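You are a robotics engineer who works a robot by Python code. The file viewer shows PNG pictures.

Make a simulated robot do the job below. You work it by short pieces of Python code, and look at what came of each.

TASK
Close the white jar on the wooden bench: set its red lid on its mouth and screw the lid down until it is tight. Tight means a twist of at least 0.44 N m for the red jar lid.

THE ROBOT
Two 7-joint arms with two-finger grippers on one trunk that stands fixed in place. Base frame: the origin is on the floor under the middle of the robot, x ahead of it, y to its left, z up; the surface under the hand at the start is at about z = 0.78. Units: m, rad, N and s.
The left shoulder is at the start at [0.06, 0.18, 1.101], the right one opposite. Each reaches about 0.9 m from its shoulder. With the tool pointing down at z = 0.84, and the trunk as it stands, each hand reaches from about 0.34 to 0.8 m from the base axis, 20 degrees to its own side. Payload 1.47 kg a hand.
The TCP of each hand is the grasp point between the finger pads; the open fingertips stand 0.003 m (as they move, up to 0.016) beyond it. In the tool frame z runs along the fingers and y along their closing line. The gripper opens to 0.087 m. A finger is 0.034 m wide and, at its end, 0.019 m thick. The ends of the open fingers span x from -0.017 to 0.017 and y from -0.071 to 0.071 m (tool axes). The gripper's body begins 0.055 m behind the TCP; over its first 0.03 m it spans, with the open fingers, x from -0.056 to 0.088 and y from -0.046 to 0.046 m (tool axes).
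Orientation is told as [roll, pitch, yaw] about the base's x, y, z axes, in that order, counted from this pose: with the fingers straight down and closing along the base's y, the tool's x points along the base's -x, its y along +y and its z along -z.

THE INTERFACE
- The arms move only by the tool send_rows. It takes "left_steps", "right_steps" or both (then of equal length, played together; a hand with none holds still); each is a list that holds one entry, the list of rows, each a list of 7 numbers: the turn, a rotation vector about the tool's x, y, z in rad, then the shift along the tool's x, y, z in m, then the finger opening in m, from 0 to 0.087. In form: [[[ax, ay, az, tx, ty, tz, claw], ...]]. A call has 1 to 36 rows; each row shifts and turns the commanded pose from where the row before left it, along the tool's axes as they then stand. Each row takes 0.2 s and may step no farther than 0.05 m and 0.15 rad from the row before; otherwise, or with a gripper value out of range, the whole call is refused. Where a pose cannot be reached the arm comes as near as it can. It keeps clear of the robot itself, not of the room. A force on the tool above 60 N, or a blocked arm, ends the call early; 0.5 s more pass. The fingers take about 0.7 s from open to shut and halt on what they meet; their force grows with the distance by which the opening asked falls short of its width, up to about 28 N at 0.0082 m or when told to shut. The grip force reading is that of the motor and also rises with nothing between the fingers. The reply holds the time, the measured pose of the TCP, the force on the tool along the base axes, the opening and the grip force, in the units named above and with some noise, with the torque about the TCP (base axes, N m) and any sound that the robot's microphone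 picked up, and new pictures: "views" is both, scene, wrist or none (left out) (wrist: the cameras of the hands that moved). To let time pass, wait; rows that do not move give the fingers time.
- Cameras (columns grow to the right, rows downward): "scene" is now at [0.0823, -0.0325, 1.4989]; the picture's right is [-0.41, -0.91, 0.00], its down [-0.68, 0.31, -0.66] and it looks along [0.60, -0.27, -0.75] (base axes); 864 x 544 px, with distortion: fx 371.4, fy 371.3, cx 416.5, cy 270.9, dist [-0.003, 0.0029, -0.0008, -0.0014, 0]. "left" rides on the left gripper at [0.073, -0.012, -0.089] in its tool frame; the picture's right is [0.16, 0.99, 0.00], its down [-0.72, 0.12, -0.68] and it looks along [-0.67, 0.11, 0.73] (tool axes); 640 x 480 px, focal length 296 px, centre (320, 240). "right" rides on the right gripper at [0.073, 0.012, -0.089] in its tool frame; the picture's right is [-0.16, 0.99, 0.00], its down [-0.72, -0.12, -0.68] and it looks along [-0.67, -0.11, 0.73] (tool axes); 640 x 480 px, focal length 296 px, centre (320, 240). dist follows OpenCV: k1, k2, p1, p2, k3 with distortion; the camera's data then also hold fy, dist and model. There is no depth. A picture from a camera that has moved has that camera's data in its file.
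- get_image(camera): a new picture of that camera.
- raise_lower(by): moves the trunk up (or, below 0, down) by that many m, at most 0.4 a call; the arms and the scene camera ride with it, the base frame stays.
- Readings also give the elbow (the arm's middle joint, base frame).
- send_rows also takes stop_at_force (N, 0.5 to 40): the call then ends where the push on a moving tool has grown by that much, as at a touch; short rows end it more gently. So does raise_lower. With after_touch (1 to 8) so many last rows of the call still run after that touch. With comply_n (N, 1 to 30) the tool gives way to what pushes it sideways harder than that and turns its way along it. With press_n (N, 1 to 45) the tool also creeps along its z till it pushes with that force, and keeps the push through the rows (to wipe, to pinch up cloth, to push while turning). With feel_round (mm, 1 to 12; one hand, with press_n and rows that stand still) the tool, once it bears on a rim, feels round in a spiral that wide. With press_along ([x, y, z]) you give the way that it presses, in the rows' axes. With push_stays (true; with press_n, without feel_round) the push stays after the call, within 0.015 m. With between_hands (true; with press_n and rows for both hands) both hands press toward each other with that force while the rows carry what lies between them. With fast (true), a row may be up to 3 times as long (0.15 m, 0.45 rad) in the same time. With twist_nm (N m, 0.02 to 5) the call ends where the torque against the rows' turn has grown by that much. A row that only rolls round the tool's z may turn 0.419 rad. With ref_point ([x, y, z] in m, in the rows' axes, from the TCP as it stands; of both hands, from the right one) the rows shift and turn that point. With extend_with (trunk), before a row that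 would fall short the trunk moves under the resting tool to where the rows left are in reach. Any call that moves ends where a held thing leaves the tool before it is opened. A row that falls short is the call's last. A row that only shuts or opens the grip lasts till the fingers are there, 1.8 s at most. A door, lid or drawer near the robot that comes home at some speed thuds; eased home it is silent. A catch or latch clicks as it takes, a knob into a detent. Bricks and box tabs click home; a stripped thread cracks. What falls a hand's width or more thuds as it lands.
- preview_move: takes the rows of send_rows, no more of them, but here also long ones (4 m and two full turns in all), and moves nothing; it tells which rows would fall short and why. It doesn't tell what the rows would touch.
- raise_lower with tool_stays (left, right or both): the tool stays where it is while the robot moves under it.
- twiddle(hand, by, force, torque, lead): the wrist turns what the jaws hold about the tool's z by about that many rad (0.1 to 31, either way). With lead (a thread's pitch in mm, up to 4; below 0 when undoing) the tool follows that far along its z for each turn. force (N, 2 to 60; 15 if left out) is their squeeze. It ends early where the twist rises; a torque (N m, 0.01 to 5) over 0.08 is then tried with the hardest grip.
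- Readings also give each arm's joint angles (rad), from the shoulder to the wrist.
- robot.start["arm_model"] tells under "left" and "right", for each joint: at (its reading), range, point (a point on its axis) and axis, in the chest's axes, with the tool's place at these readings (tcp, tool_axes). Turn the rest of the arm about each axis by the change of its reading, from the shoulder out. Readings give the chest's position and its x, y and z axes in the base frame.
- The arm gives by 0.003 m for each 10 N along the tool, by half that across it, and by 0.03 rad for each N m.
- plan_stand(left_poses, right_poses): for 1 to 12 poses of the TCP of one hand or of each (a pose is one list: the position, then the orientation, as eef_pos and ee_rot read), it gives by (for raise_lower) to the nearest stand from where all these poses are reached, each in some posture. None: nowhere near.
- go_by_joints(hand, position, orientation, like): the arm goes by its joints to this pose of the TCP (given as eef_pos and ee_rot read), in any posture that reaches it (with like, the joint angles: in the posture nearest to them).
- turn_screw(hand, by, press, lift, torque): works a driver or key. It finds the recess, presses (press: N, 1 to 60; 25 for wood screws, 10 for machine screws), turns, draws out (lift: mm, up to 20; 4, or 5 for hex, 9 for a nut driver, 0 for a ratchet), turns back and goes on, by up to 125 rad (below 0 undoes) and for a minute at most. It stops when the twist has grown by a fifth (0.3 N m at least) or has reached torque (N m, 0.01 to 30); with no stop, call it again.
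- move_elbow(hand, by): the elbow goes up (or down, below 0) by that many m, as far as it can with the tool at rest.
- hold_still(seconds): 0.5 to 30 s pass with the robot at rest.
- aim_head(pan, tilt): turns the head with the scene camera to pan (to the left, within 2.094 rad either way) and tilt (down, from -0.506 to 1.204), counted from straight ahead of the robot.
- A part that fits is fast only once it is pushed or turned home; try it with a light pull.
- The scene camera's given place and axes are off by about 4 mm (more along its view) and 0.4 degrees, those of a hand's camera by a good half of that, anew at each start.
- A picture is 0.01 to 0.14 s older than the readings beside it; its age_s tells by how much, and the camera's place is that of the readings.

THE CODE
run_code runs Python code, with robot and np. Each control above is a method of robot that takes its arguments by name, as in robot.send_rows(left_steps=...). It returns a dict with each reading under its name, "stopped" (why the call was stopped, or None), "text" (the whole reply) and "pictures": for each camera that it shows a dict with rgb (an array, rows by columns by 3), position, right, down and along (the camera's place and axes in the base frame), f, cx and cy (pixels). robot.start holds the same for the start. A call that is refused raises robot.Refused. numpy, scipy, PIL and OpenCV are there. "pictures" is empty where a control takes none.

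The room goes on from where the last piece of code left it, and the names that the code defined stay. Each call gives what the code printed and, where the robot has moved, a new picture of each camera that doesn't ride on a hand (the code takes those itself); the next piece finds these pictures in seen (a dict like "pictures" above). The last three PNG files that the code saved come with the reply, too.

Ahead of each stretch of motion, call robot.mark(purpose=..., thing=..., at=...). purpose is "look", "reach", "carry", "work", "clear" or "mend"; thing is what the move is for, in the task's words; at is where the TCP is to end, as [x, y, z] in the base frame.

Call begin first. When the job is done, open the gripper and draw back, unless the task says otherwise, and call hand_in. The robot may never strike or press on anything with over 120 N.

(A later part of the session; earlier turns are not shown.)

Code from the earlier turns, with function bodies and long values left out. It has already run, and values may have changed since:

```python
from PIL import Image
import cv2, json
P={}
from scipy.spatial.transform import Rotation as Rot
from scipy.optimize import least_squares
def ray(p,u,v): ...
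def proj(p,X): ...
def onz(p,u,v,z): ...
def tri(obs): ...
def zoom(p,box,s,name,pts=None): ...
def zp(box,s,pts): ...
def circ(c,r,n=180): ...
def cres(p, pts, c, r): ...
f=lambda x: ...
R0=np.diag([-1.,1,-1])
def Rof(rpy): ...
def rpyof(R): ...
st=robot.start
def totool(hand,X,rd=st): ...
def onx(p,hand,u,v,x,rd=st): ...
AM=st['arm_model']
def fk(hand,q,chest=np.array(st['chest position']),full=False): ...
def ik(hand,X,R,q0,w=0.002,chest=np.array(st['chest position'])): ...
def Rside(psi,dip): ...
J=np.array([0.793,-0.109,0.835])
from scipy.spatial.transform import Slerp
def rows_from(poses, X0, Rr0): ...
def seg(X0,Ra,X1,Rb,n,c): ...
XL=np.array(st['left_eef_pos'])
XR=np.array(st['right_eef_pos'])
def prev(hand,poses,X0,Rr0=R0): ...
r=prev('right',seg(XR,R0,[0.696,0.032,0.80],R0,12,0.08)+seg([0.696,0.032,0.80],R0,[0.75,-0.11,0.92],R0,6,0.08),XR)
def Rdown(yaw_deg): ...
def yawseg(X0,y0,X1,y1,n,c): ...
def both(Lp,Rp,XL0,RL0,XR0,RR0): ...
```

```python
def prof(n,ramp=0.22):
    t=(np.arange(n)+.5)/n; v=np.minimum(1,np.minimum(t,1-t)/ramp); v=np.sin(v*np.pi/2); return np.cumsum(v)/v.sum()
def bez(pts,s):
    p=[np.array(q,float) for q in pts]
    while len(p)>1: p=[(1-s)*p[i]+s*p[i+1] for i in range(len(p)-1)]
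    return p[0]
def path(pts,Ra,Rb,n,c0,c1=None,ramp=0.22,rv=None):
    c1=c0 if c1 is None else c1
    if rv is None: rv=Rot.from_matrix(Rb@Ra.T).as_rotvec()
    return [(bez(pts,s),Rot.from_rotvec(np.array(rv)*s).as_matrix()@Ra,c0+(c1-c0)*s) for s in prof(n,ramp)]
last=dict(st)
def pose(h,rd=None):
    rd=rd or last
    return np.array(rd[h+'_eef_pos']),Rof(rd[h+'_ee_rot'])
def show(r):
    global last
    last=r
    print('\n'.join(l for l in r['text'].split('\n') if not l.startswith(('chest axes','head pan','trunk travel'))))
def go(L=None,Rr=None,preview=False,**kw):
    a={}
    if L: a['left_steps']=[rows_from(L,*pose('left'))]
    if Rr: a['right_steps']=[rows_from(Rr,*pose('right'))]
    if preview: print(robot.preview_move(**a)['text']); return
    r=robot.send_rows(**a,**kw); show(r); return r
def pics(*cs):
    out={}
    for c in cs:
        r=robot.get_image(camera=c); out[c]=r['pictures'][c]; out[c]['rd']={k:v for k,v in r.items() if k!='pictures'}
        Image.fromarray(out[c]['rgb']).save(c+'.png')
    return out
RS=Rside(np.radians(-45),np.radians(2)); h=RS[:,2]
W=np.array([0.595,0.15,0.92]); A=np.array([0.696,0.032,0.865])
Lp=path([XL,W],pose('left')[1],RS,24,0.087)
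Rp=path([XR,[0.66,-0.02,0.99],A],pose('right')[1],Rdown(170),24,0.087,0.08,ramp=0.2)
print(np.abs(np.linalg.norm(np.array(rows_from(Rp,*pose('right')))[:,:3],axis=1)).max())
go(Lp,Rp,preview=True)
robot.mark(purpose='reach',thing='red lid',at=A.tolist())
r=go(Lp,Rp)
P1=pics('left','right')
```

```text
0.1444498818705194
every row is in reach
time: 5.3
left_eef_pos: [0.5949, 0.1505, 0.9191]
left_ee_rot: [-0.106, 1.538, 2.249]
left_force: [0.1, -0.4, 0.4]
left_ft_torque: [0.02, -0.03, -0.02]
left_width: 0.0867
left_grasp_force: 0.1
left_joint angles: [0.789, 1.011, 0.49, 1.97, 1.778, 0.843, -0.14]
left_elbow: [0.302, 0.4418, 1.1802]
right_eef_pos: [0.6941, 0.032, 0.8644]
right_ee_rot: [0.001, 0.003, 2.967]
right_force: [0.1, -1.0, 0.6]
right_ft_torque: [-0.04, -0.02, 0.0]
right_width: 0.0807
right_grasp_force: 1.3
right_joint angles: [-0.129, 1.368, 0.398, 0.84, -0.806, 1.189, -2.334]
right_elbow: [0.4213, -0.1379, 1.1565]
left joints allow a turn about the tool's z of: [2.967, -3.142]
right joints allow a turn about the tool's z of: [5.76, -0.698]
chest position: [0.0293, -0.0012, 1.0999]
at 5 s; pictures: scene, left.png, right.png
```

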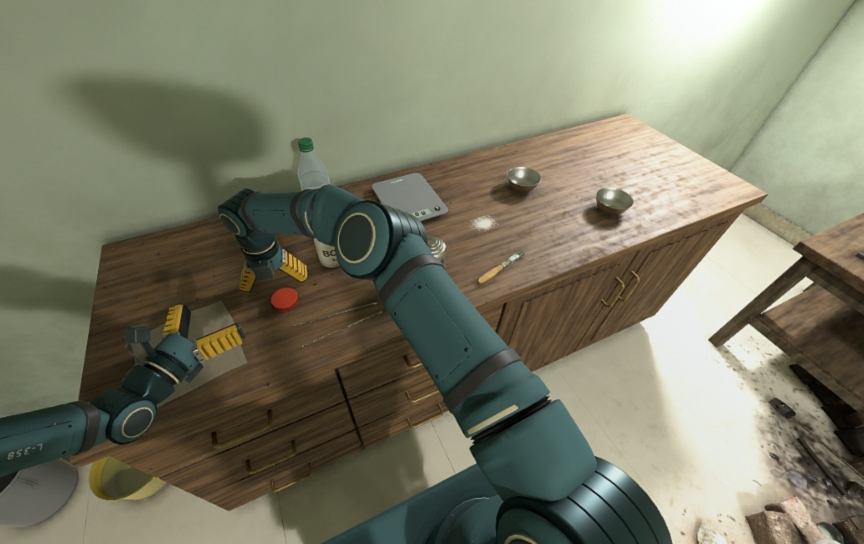

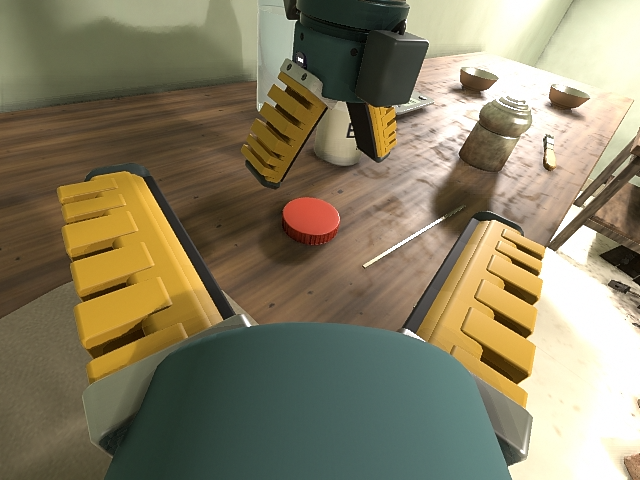

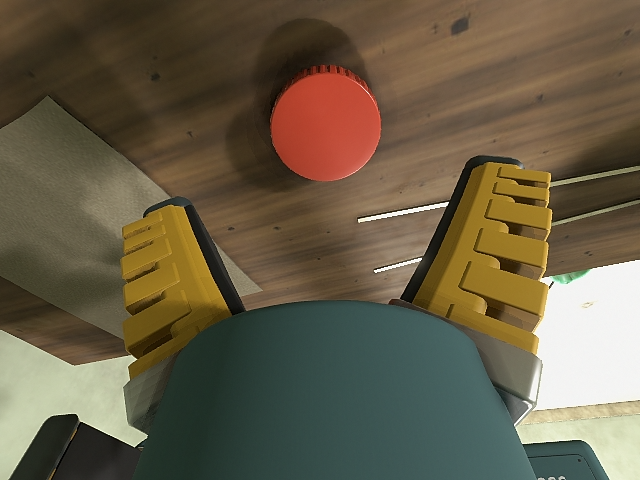

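```python
def redcontour(p,box):
    a=p['rgb'][box[1]:box[3],box[0]:box[2]].astype(np.float32)
    s=6
    a=cv2.resize(a,None,fx=s,fy=s,interpolation=cv2.INTER_CUBIC)
    m=((a[...,0]-a[...,1])/(a[...,0]+a[...,1]+10)>0.33).astype(np.uint8)
    cs,_=cv2.findContours(m,cv2.RETR_EXTERNAL,cv2.CHAIN_APPROX_NONE)
    c=max(cs,key=cv2.contourArea)[:,0,:].astype(float)
    c=(c+.5)/s-.5+[box[0],box[1]]
    return c[::max(1,len(c)//80)]
def hullres(p,pts,circles):
    q=np.vstack([proj(p,circ(c,r,240)) for c,r in circles])
    from scipy.spatial import ConvexHull
    H=ConvexHull(q).equations
    return (pts@H[:,:2].T+H[:,2]).max(1)
cR=redcontour(P1['right'],(255,50,400,195)); cL=redcontour(P1['left'],(270,185,355,255)); cL0=redcontour(P['left'],(165,90,235,160))
def f(x,views):
    return np.concatenate([hullres(p,c,[([x[0],x[1],x[2]],x[3]),([x[0],x[1],x[4]],x[3])]) for p,c in views])
for views in ([(P1['right'],cR),(P1['left'],cL)],[(P1['right'],cR),(P1['left'],cL),(P['left'],cL0)],[(P1['left'],cL),(P['left'],cL0)]):
    s=least_squares(f,[0.696,0.032,0.803,0.03,0.783],args=(views,),x_scale=0.001,diff_step=1e-5,loss='soft_l1');print(np.round(s.x,4),np.std(s.fun))
for v in ([(P1['right'],cR)],[(P1['left'],cL)]):
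    s=least_squares(lambda x:f([x[0],x[1],x[2],x[3],0.782],v),[0.696,0.032,0.803,0.03],x_scale=0.001,diff_step=1e-5,loss='soft_l1');print(np.round(s.x,4),np.std(s.fun))
zoom(P1['right'],(255,50,400,195),6,'a.png',cR); zoom(P1['left'],(230,20,440,260),4,'b.png',cL)
```

```text
[0.6993 0.0275 0.791  0.0304 0.7762] 2.458339398250274
[0.7005 0.0275 0.794  0.0295 0.7761] 2.2997164650319166
[0.7085 0.024  0.7821 0.0316 0.7677] 0.6384652734792626
[0.7001 0.0266 0.7935 0.0302] 1.10716927501017
[0.6981 0.0365 0.7956 0.0295] 0.6441708529448429
at 5 s; pictures: a.png, b.png
```

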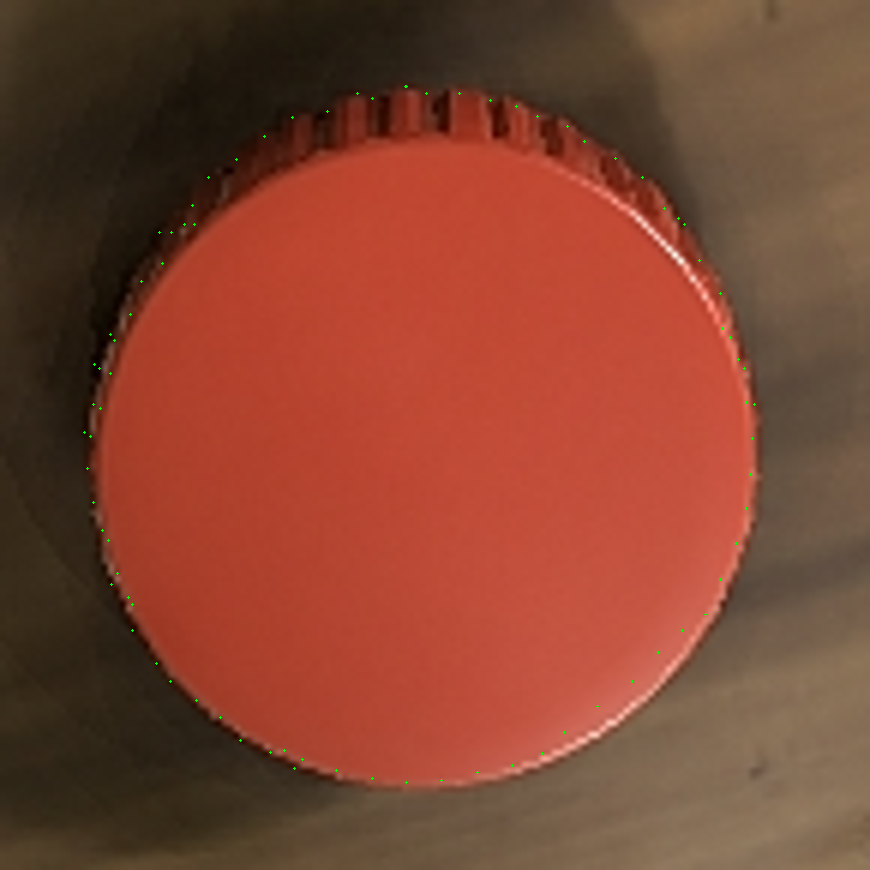

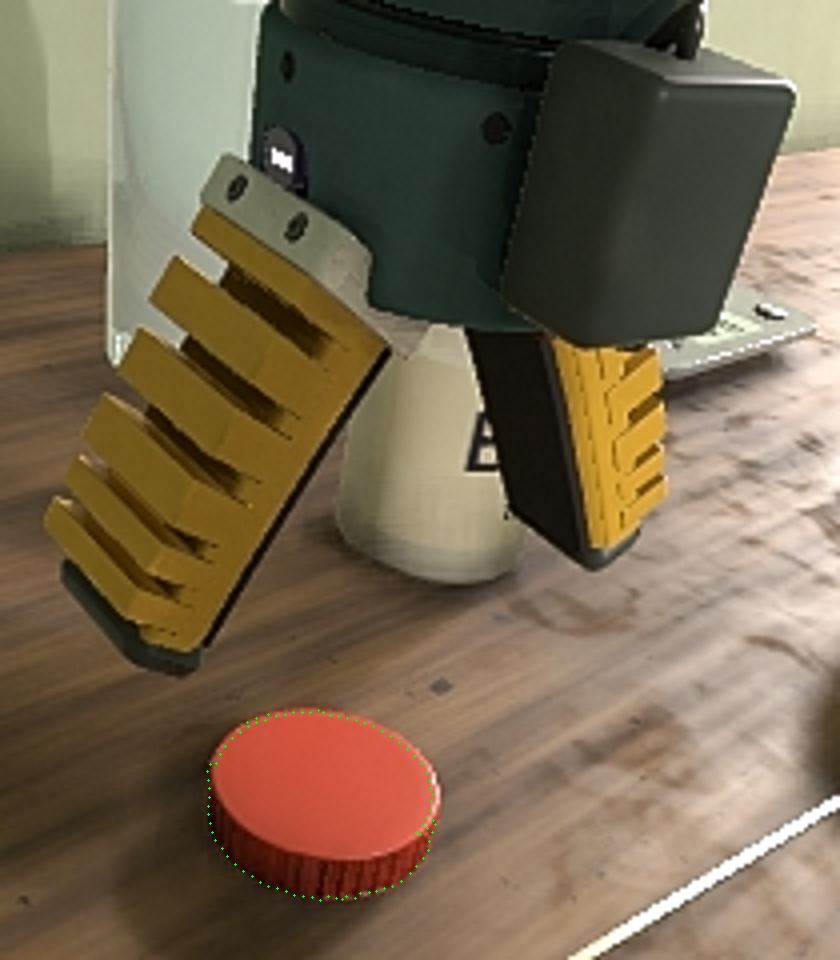

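```python
def ortho(p,x0,x1,y0,y1,z,res=0.0005):
    xs=np.arange(x1,x0,-res); ys=np.arange(y1,y0,-res)
    XX,YY=np.meshgrid(xs,ys,indexing='ij')
    Xw=np.c_[XX.ravel(),YY.ravel(),np.full(XX.size,z)]
    c=(Xw-p['position'])@np.array([p['right'],p['down'],p['along']]).T
    x=c[:,0]/c[:,2];y=c[:,1]/c[:,2]
    d=p.get('dist')
    if d is not None:
        r2=x*x+y*y;k=1+d[0]*r2+d[1]*r2*r2
        x,y=x*k+2*d[2]*x*y+d[3]*(r2+2*x*x),y*k+d[2]*(r2+2*y*y)+2*d[3]*x*y
    u=(x*p['f']+p['cx']).reshape(XX.shape).astype(np.float32);v=(y*p.get('fy',p['f'])+p['cy']).reshape(XX.shape).astype(np.float32)
    u[(c[:,2]<=0).reshape(XX.shape)]=-10
    return cv2.remap(p['rgb'],u,v,cv2.INTER_CUBIC)
ims=[ortho(p,0.52,0.88,-0.2,0.2,0.78,0.0007) for p in (P['scene'],P['left'],P1['left'],P1['right'])]
Image.fromarray(np.vstack([np.hstack(ims[:2]),np.hstack(ims[2:])])).save('a.png')
Image.fromarray(P1['right']['rgb']).resize((1280,960),Image.BICUBIC).save('b.png')
Image.fromarray(P1['left']['rgb']).resize((1280,960),Image.BICUBIC).save('c.png')
print({k:v for k,v in P1['right'].items() if k not in('rgb','rd')});print({k:v for k,v in P1['left'].items() if k not in('rgb','rd')})
print(P1['right']['rd']['text'])
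```

```text
{'position': array([0.764 , 0.0072, 0.9549]), 'right': array([-3.279e-01, -9.447e-01,  6.000e-04]), 'down': array([-0.6958,  0.2419,  0.6763]), 'along': array([-0.639 ,  0.2214, -0.7367]), 'f': 296.1, 'cx': 320.0, 'cy': 240.0, 'age_s': 0.117}
{'position': array([0.543 , 0.2212, 0.9961]), 'right': array([-0.697 , -0.6999,  0.1555]), 'down': array([-0.5772,  0.419 , -0.7008]), 'along': array([ 0.4254, -0.5783, -0.6961]), 'f': 296.1, 'cx': 320.0, 'cy': 240.0, 'age_s': 0.114}
taken
at 5 s; pictures: a.png, b.png, c.png
```

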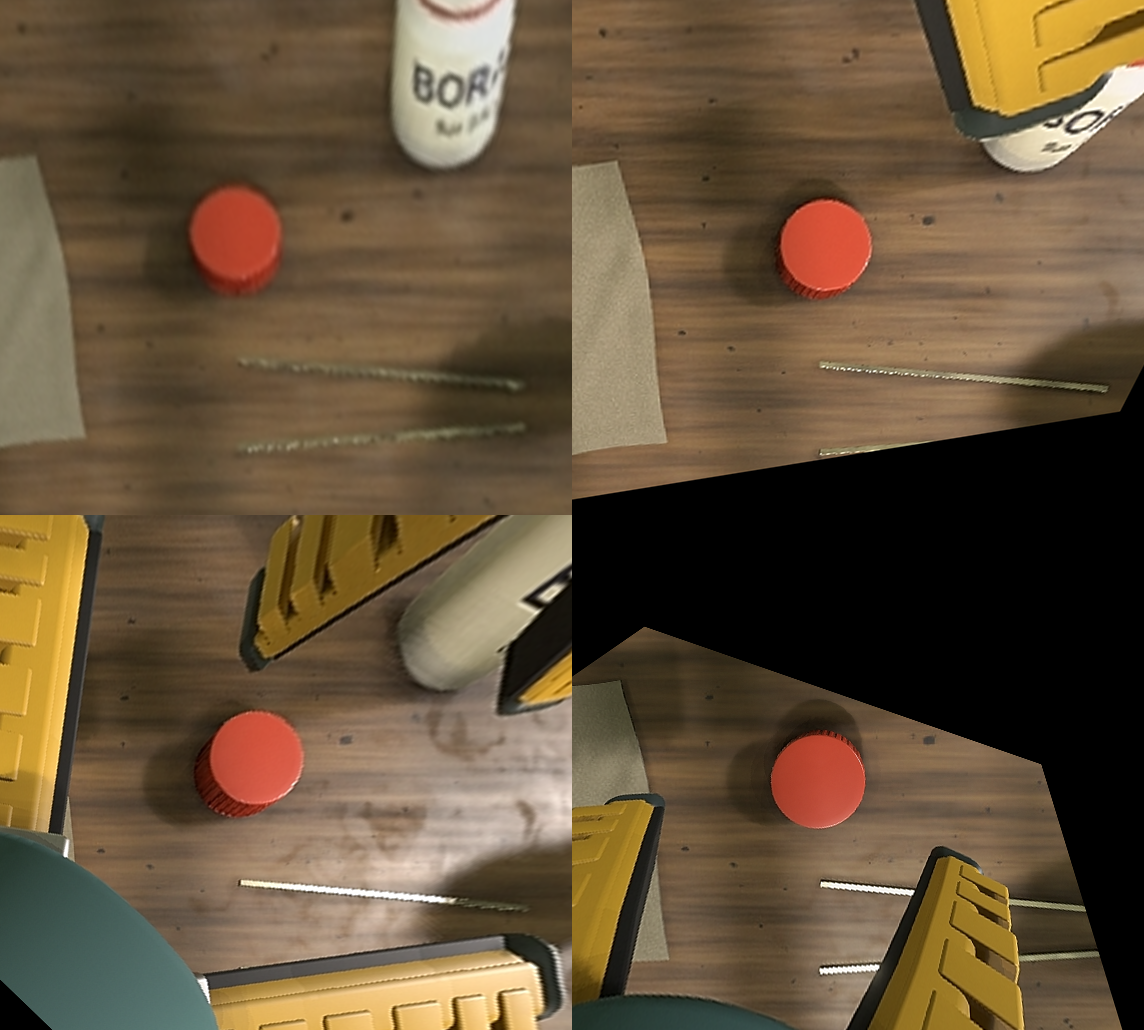

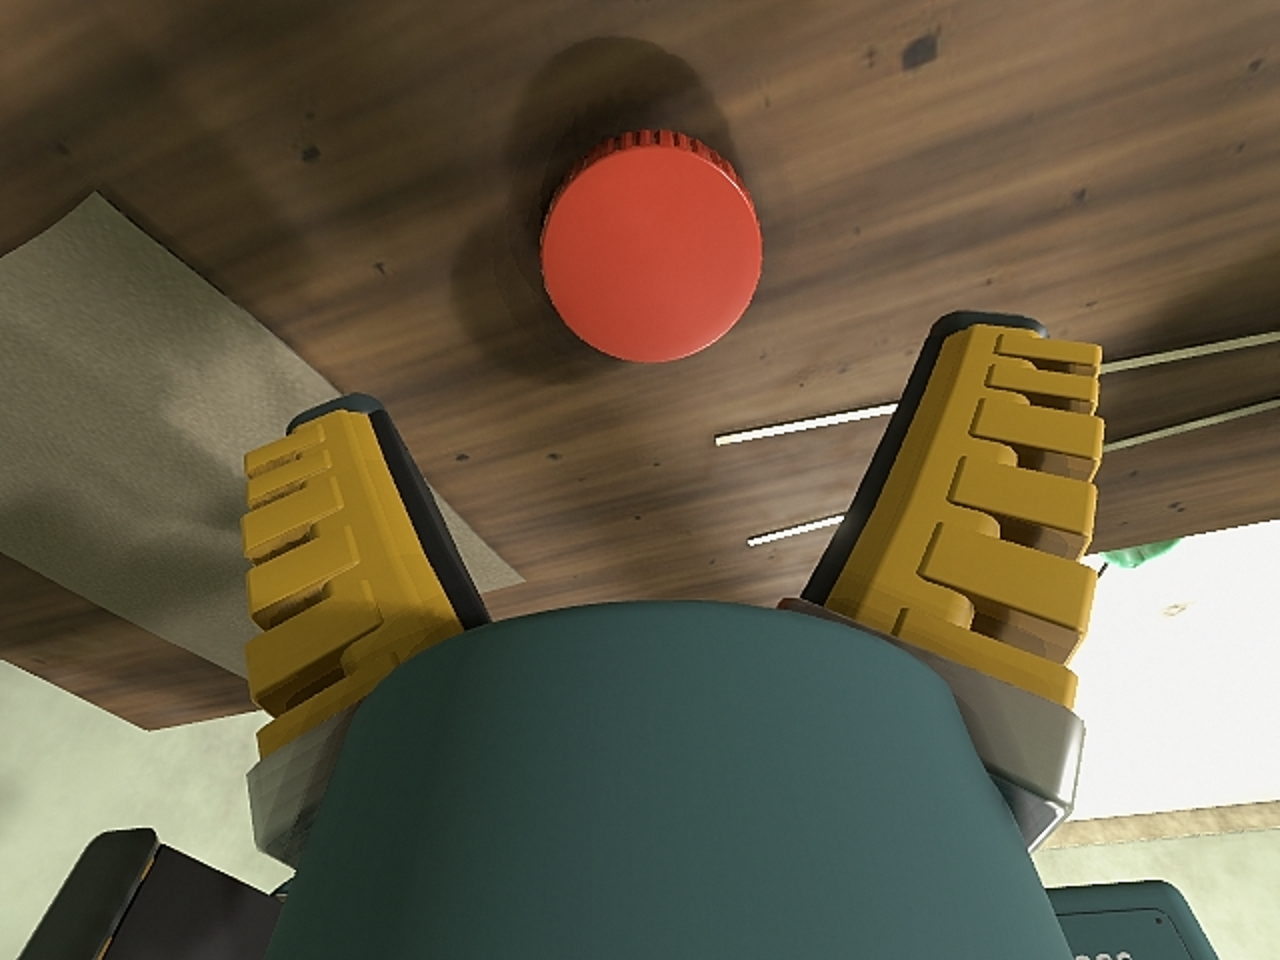

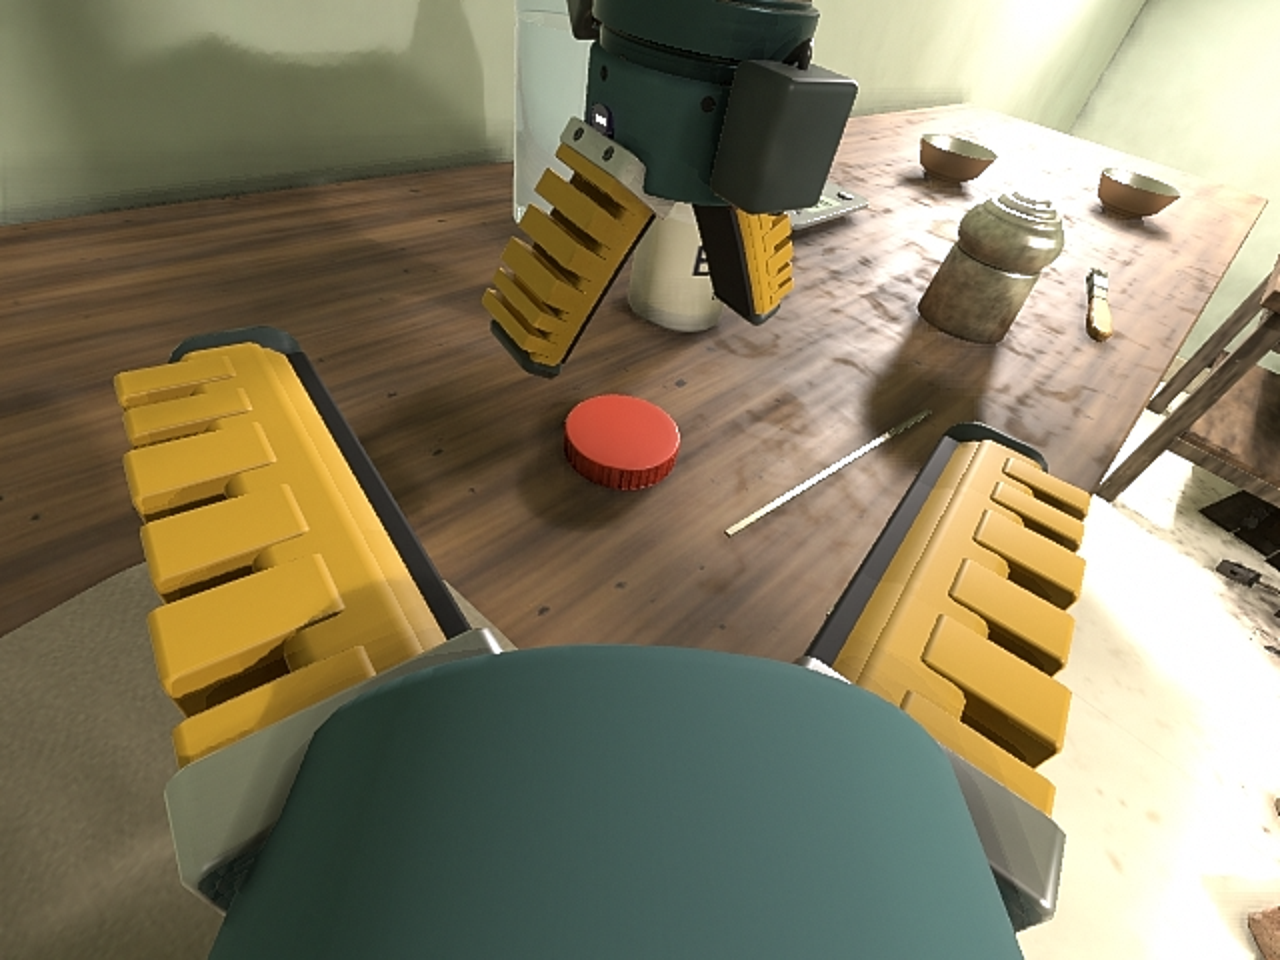

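```python
def o2w(c,r): return np.array([0.88-r*0.0007,0.2-c*0.0007,0.78])
V={'s0':(P['scene'],'scene'),'l0':(P['left'],'left'),'l1':(P1['left'],'left'),'r1':(P1['right'],'right'),'r0':(P['right'],'right')}
def blob(p,X,rad=0.006):
    res=0.0002; o=ortho(p,X[0]-2*rad,X[0]+2*rad,X[1]-2*rad,X[1]+2*rad,X[2],res).astype(np.float32).sum(2)
    g=cv2.GaussianBlur(o,(0,0),7)-cv2.GaussianBlur(o,(0,0),20); n=o.shape[0]
    k=int(0.003/res); sub=g[n//2-k:n//2+k,n//2-k:n//2+k]; i,j=np.unravel_index(sub.argmin(),sub.shape)
    return np.array([X[0]+2*rad-(i+n//2-k)*res,X[1]+2*rad-(j+n//2-k)*res,X[2]])
F={'A':(0,{'s0':(347,216),'l0':(356,220),'l1':(345,226),'r1':(355,224)}),
'B':(0,{'s0':(128,100),'l0':(137,104),'l1':(131,106)}),
'C':(0,{'s0':(127,172),'l0':(137,176),'l1':(130,180),'r1':(137,179)}),
'D':(0,{'s0':(100,328),'l0':(110,333),'l1':(104,336),'r1':(110,336)}),
'E':(0,{'l0':(158,348),'l1':(152,350),'r1':(158,351)}),
's1':(0.002,{'s0':(239,361),'l0':(248,365),'l1':(240,368),'r1':(248,369)}),
's1b':(0.002,{'s0':(522,385),'l0':(537,389),'l1':(528,394)}),
's2':(0.002,{'s0':(240,450),'l0':(247,453),'r1':(247,456)}),
's2b':(0.002,{'s0':(525,427)}),
'c1':(0.002,{'s0':(37,156),'l0':(45,161),'r1':(49,166)}),
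'c2':(0.002,{'s0':(85,437),'l0':(95,442),'r1':(96,445)})}
OBS=[];PT={}
for k,(dz,ob) in F.items():
    for v,(c,r_) in ob.items():
        X=o2w(c,r_)
        if len(k)==1: X=blob(V[v][0],X)
        OBS.append((k,v,proj(V[v][0],X)[0])); PT[k]=(X.copy(),dz)
OBS+= [('s1','r0',np.array([587,127.])),('s1b','r0',np.array([433,137.])),('s2','r0',np.array([611,75.5])),('s2b','r0',np.array([434.5,116.]))]
Image.fromarray(P['right']['rgb']).crop((90,140,290,400)).resize((800,1040),Image.BICUBIC).save('a.png')
Image.fromarray(P['right']['rgb']).crop((400,60,620,400)).resize((880,1360),Image.BICUBIC).save('b.png')
Image.fromarray(P['left']['rgb']).crop((390,190,590,450)).resize((800,1040),Image.BICUBIC).save('c.png')
def corr(p,d):
    # d: 3 shift (cam axes), 3 rot (cam axes)
    Rc=np.array([p['right'],p['down'],p['along']]).T
    U,_,Vt=np.linalg.svd(Rc); Rc=U@Vt
    q=dict(p); q['position']=p['position']+Rc@d[:3]; Rn=Rc@Rot.from_rotvec(d[3:]).as_matrix()
    q['right'],q['down'],q['along']=Rn.T; return q
def BA(extra=None,nx=0,x0e=[]):
    keys=list(PT); vs=list(V); cams=['scene','left','right']
    def un(x):
        C={c:x[6*i:6*i+6] for i,c in enumerate(cams)}; o=18
        D={v:x[o+6*i:o+6*i+6] for i,v in enumerate(vs)}; o+=6*len(vs)
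        zb=x[o]; o+=1
        Q={k:x[o+3*i:o+3*i+3] for i,k in enumerate(keys)}; o+=3*len(keys)
        return C,D,zb,Q,x[o:]
    def f(x):
        C,D,zb,Q,e=un(x); res=[]
        cv={v:corr(V[v][0],C[V[v][1]]+D[v]) for v in vs}
        for k,v,uv in OBS: res+=list((proj(cv[v],Q[k])[0]-uv)/0.6)
        for k in keys:
            if PT[k][1] is not None: res.append((Q[k][2]-zb-PT[k][1])/(0.0001 if PT[k][1]==0 else 0.001))
        for c in cams: res+=list(C[c]/np.array([.004,.004,.006,.007,.007,.007] if c=='scene' else [.0022,.0022,.003,.004,.004,.004]))
        for v in vs: res+=list(D[v]/np.array([.0005]*3+[.0015]*3))
        if extra: res+=list(extra(C,cv,zb,e))
        return np.array(res)
    x0=np.r_[np.zeros(18+6*len(vs)),0.78,np.concatenate([PT[k][0] for k in keys]),x0e]
    s=least_squares(f,x0,x_scale=0.001,loss='soft_l1')
    C,D,zb,Q,e=un(s.x)
    cov=np.linalg.inv(s.jac.T@s.jac); sd=un(np.sqrt(np.diag(cov)))
    print('rms',np.sqrt(np.mean(s.fun**2)),'zb',zb,sd[2]); 
    for c in cams: print(c,np.round(C[c]*1000,1),np.round(sd[0][c]*1000,1))
    print(np.round(s.fun[:2*len(OBS)],1))
    return C,{v:corr(V[v][0],C[V[v][1]]+D[v]) for v in vs},zb,Q,e,sd[4]
C,CV,zb,Q,e,_=BA()
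views=[(CV['r1'],cR),(CV['l1'],cL),(CV['l0'],cL0)]
s=least_squares(f,[0.696,0.032,0.803,0.03,0.783],args=(views,),x_scale=0.001,diff_step=1e-5,loss='soft_l1');print(np.round(s.x,4),np.std(s.fun))
```

```text
rms 0.3338025003330887 zb 0.7786683866632236 0.0013534782035113473
scene [ 1.   0.1 -2.3 -2.1  4.9 -0.7] [3.5 3.3 4.1 4.  4.1 3.9]
left [ 2.4 -1.1  1.5  1.3 -1.6  2.1] [1.1 1.3 1.7 3.1 2.3 3.2]
right [-3.  -0.  -0.9 -1.7 -0.4 -2.6] [1.2 1.4 1.  3.3 3.  3. ]
[ 0.2  0.3 -0.6 -0.   0.6  0.1 -0.4 -0.2  0.1  0.1  0.1  0.1  0.1 -0.
  0.4 -0.1  0.2  0.1 -0.1  0.7  0.1 -0.2  0.1  0.2  0.3  0.4  0.2 -0.1
  0.   0.2  0.3  0.2  0.1 -0.1  0.1  0.1 -0.5 -0.1 -0.1  0.2 -0.2 -0.1
  0.3  0.1  1.2 -0.2  0.4 -0.6 -0.4 -0.4 -1.5  0.  -0.2 -0.3  0.   0.2
  0.1 -0.2 -0.3  0.1 -0.6  0.  -0.1  0.1  0.2 -0.1  0.  -0.1 -0.1 -0.
  0.1 -0.4  0.   0.  -0.1  0.4  0.1 -0.1]
[0.7007 0.03   0.7923 0.0305 0.7792] 0.8782143976454966
at 5 s; pictures: a.png, b.png, c.png
```

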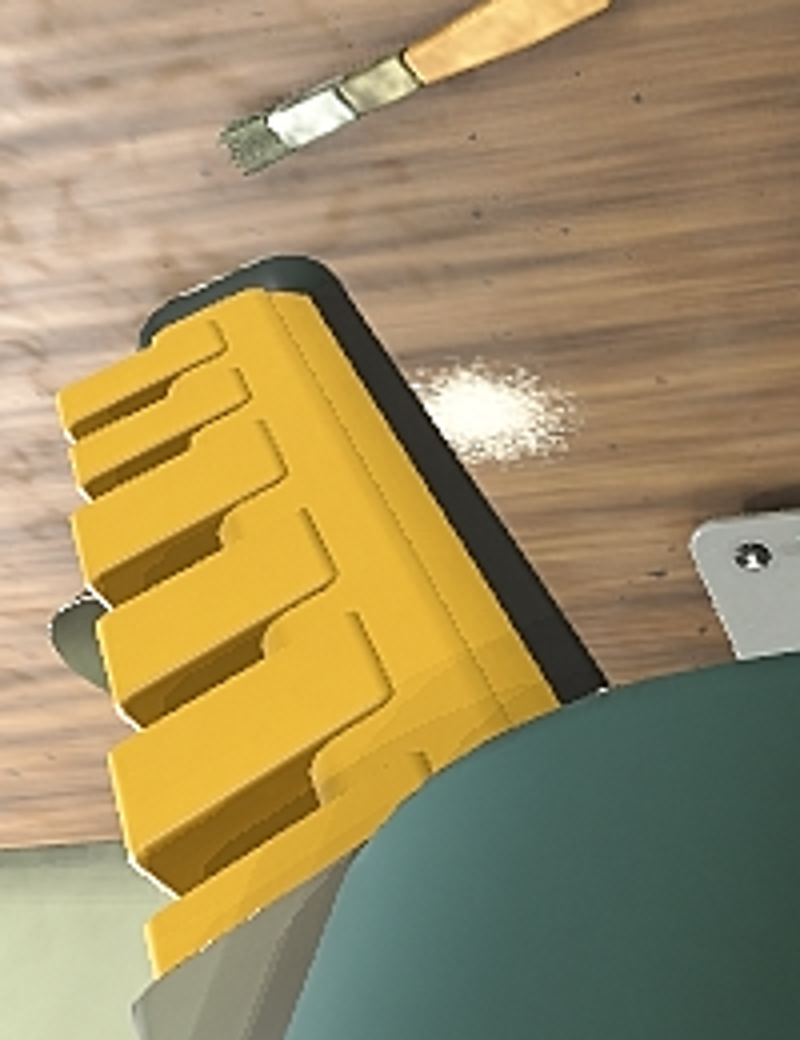

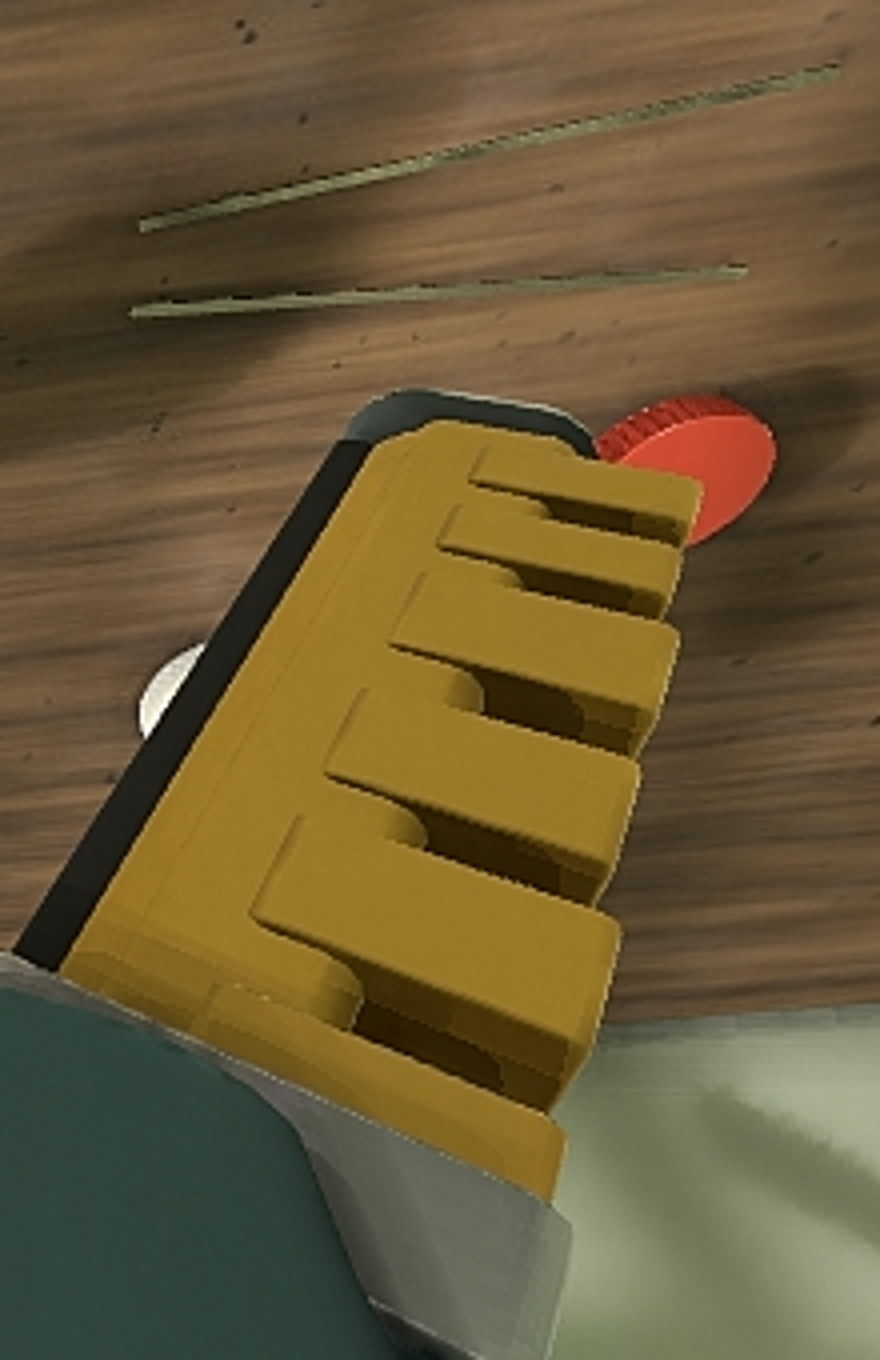

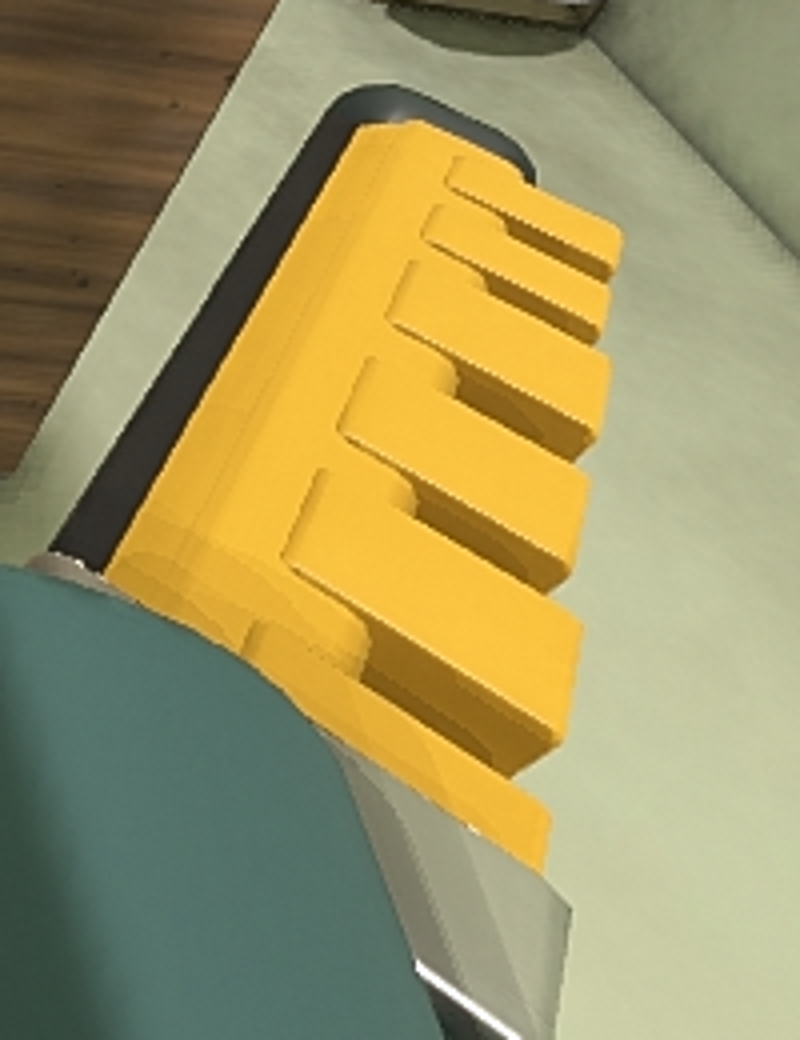

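```python
RIB={('l0',-1):zp((30,140),4,[(351,188),(382,258),(430,360),(496,498),(567,658)]),
('l0',1):zp((390,190),4,[(446,185),(421,236),(387,317),(338,428),(282,560)]),
('r0',-1):zp((90,140),4,[(227,350),(250,397),(287,470),(335,577),(392,696)]),
('r0',1):zp((400,60),4,[(469,479),(437,544),(389,643),(324,770),(250,914)])}
def extra(C,cv,zb,e):
    res=[]
    T=e.reshape(5,3)
    for (v,sg),uv in RIB.items():
        hand=V[v][1]; X,R=pose(hand,st)
        cam=corr(V[v][0],C[hand])
        res+=list(((proj(cam,X+(T*[1,sg,1])@R.T)-uv)/0.8).ravel())
    res+=list((T[:,0]-0.0165)/0.002)
    return res
T0=np.array([onx(P['left'],'left',u,v,0.017) for u,v in RIB[('l0',1)]])
C,CV,zb,Q,e,sde=BA(extra,x0e=T0.ravel())
print(np.round(e.reshape(5,3),4)); print(np.round(extra(C,CV,zb,e),1))
views=[(CV['r1'],cR),(CV['l1'],cL),(CV['l0'],cL0)]
s=least_squares(f,[0.696,0.032,0.803,0.03,0.783],args=(views,),x_scale=0.001,diff_step=1e-5,loss='soft_l1');print(np.round(s.x,4),np.std(s.fun))
LID=s.x
rd1=last
for uv in [(471,157),(466,162),(445,215),(425,258),(403,297),(188,201),(192,208),(217,262),(243,310)]:
    print(uv,np.round(onx(corr(P1['right'],C['right']),'right',*uv,0.017,rd1),4))
print('open')
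for uv in zp((400,60),4,[(385,393),(345,440),(190,670),(15,950)]): print(np.round(onx(corr(P['right'],C['right']),'right',*uv,0.017),4))
zoom(P1['right'],(380,140,570,380),5,'a.png'); zoom(P1['left'],(230,50,410,200),6,'b.png')
```

```text
rms 0.4866039236719632 zb 0.7798768605413554 0.0008513237626920544
scene [ 0.6 -0.3  0.2 -1.6  4.6 -1.8] [3.4 3.3 3.8 3.9 4.  3.7]
left [ 0.1 -2.3  2.2  0.6  0.2  0.5] [0.3 1.  1.  2.7 2.  1.3]
right [-1.5  0.8 -0.6 -2.1 -1.5 -5.1] [0.3 0.9 1.  2.9 2.2 1.4]
[ 0.2  0.4 -0.7 -0.1  0.6  0.1 -0.4 -0.2  0.1  0.3  0.1  0.1  0.  -0.2
  0.4 -0.   0.2  0.1  0.   0.6  0.  -0.1  0.1  0.1  0.6  0.6  0.8 -0.
 -0.2 -0.   0.4  0.4  0.6 -0.1 -0.1 -0.  -0.5 -0.1 -0.   0.2 -0.  -0.1
  0.3  0.   1.  -0.2  0.1 -0.7 -1.3 -0.2 -1.5 -0.1 -0.1 -0.4  0.1  0.3
 -0.  -0.2 -0.3  0.1 -0.4  0.1 -0.   0.1  0.4 -0.2  0.3 -0.1 -0.  -0.
  0.2 -0.3  0.2  0.  -0.2  0.5  0.  -0.1]
[[ 0.0174  0.0616 -0.0107]
 [ 0.0171  0.0564 -0.0176]
 [ 0.0169  0.0491 -0.0272]
 [ 0.0169  0.0408 -0.0382]
 [ 0.0167  0.0331 -0.0485]]
[-0.2  0.3 -0.  -0.4 -0.1 -0.  -0.3  0.3  0.3  0.  -0.3 -0.5  0.1  0.
 -0.3  0.   0.   0.2  0.  -0.2 -0.2 -0.3  0.2  0.4 -0.1  1.1  0.2 -0.3
 -0.  -0.2 -0.   0.4  0.   0.  -0.1 -0.8 -0.2 -0.3  0.3  0.4  0.5  0.3
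  0.2  0.2  0.1]
[0.7002 0.0295 0.7934 0.0303 0.7803] 0.8979279382840096
(471, 157) [0.017  0.0547 0.0043]
(466, 162) [0.017  0.0521 0.0015]
(445, 215) [ 0.017   0.0373 -0.025 ]
(425, 258) [ 0.017   0.028  -0.0404]
(403, 297) [ 0.017   0.0205 -0.0513]
(188, 201) [ 0.017  -0.0489  0.0004]
(192, 208) [ 0.017  -0.0456 -0.0047]
(217, 262) [ 0.017  -0.028  -0.0339]
(243, 310) [ 0.017  -0.0169 -0.051 ]
open
[0.017  0.0616 0.004 ]
[ 0.017   0.0559 -0.0024]
[ 0.017   0.0358 -0.028 ]
[ 0.017   0.0198 -0.0496]
at 5 s; pictures: a.png, b.png
```

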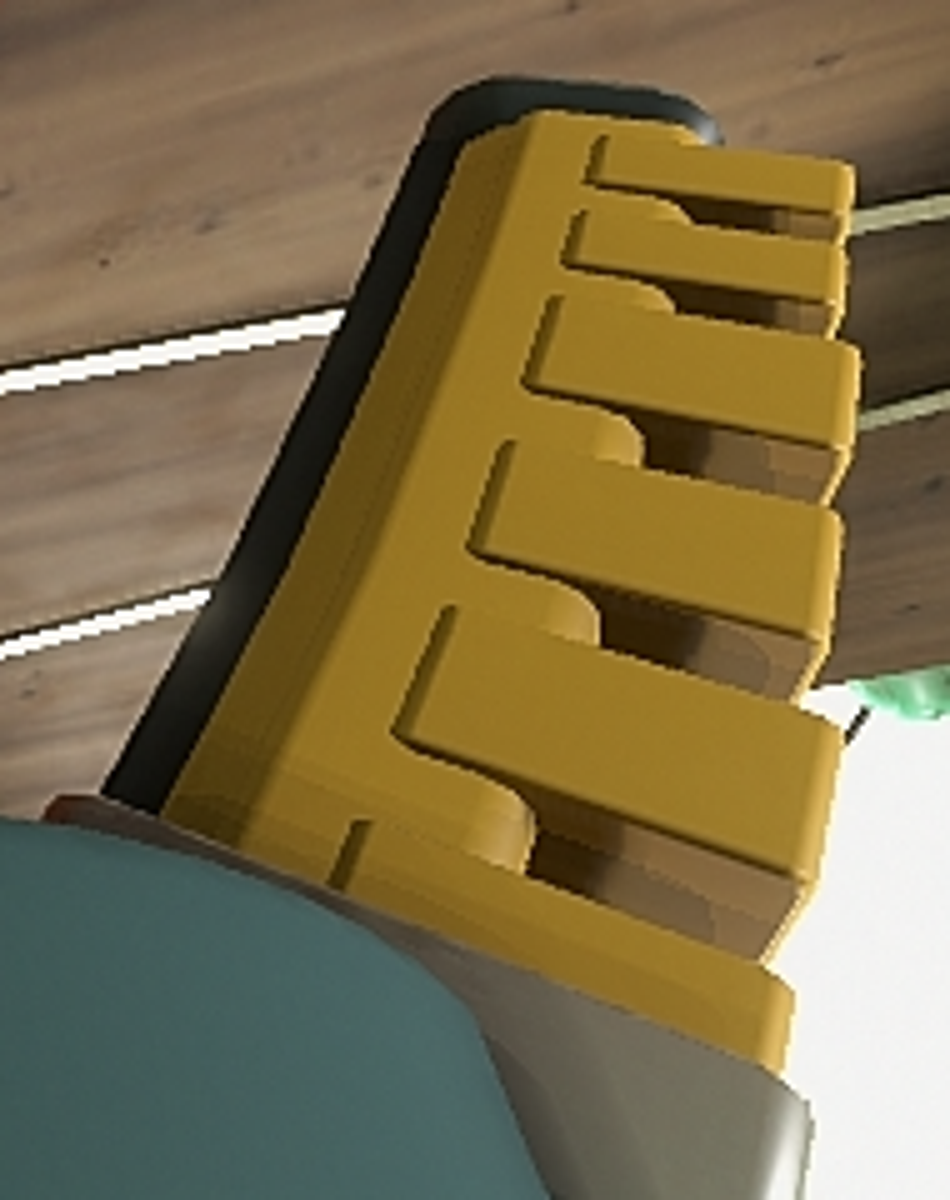

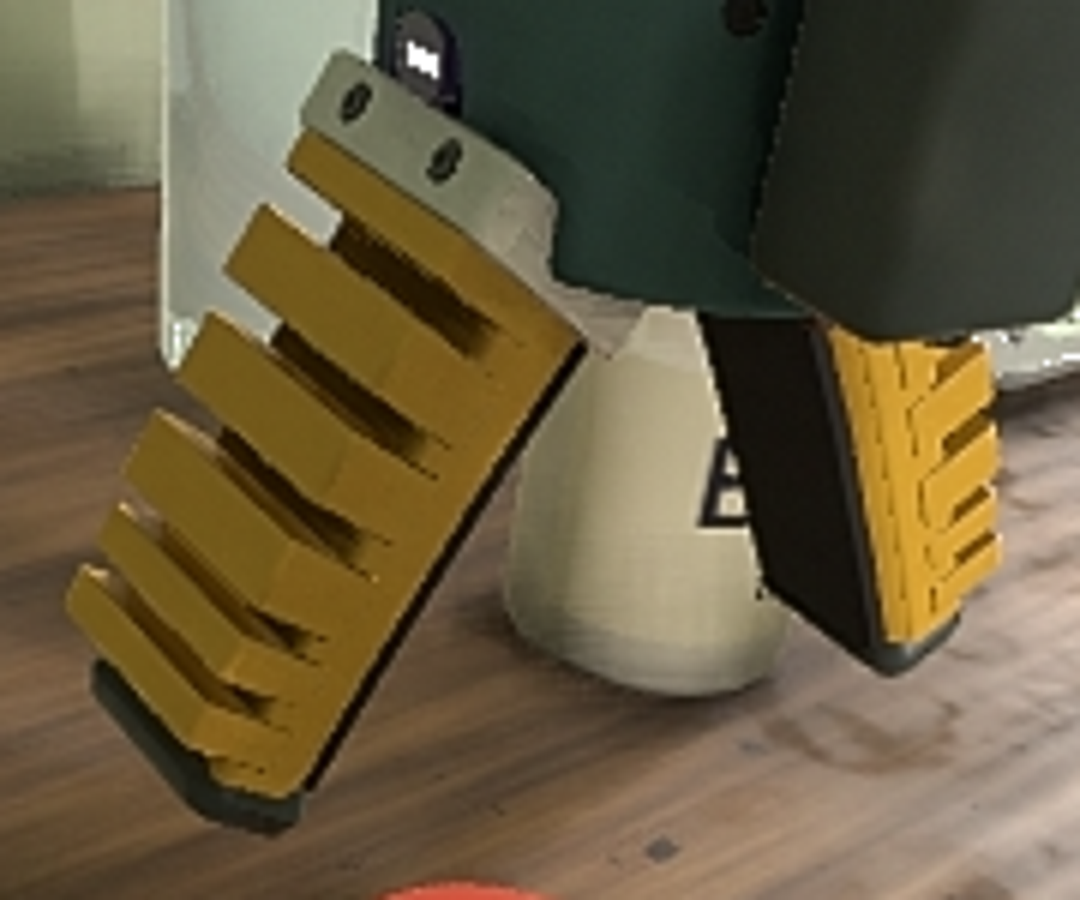

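```python
X,R=pose('right')
T=np.array([0.7002,0.0295,0.7985])
robot.mark(purpose='reach',thing='red lid',at=T.tolist())
r=go(None,path([X,[T[0],T[1],0.84],T],R,Rdown(170),6,0.08,0.07,ramp=0.4))
P2=pics('left','right')
zoom(P2['left'],(230,120,410,270),6,'left.png')
```

```text
time: 6.9
left_eef_pos: [0.595, 0.1506, 0.9193]
left_ee_rot: [-0.127, 1.538, 2.225]
left_force: [0.0, 0.4, 0.1]
left_ft_torque: [0.0, -0.01, 0.0]
left_width: 0.0867
left_grasp_force: 0.0
left_joint angles: [0.789, 1.009, 0.49, 1.97, 1.777, 0.843, -0.14]
left_elbow: [0.3028, 0.4422, 1.1818]
right_eef_pos: [0.7009, 0.031, 0.7987]
right_ee_rot: [-0.001, -0.004, 2.968]
right_force: [0.3, -0.6, -0.7]
right_ft_torque: [-0.02, 0.0, 0.04]
right_width: 0.0716
right_grasp_force: 2.0
right_joint angles: [-0.119, 1.518, 0.38, 0.695, -0.81, 1.155, -2.388]
right_elbow: [0.4202, -0.1191, 1.1041]
right joints allow a turn about the tool's z of: [5.76, -0.698]
chest position: [0.0294, -0.0011, 1.0998]
at 7 s; pictures: scene, right.png, left.png
```

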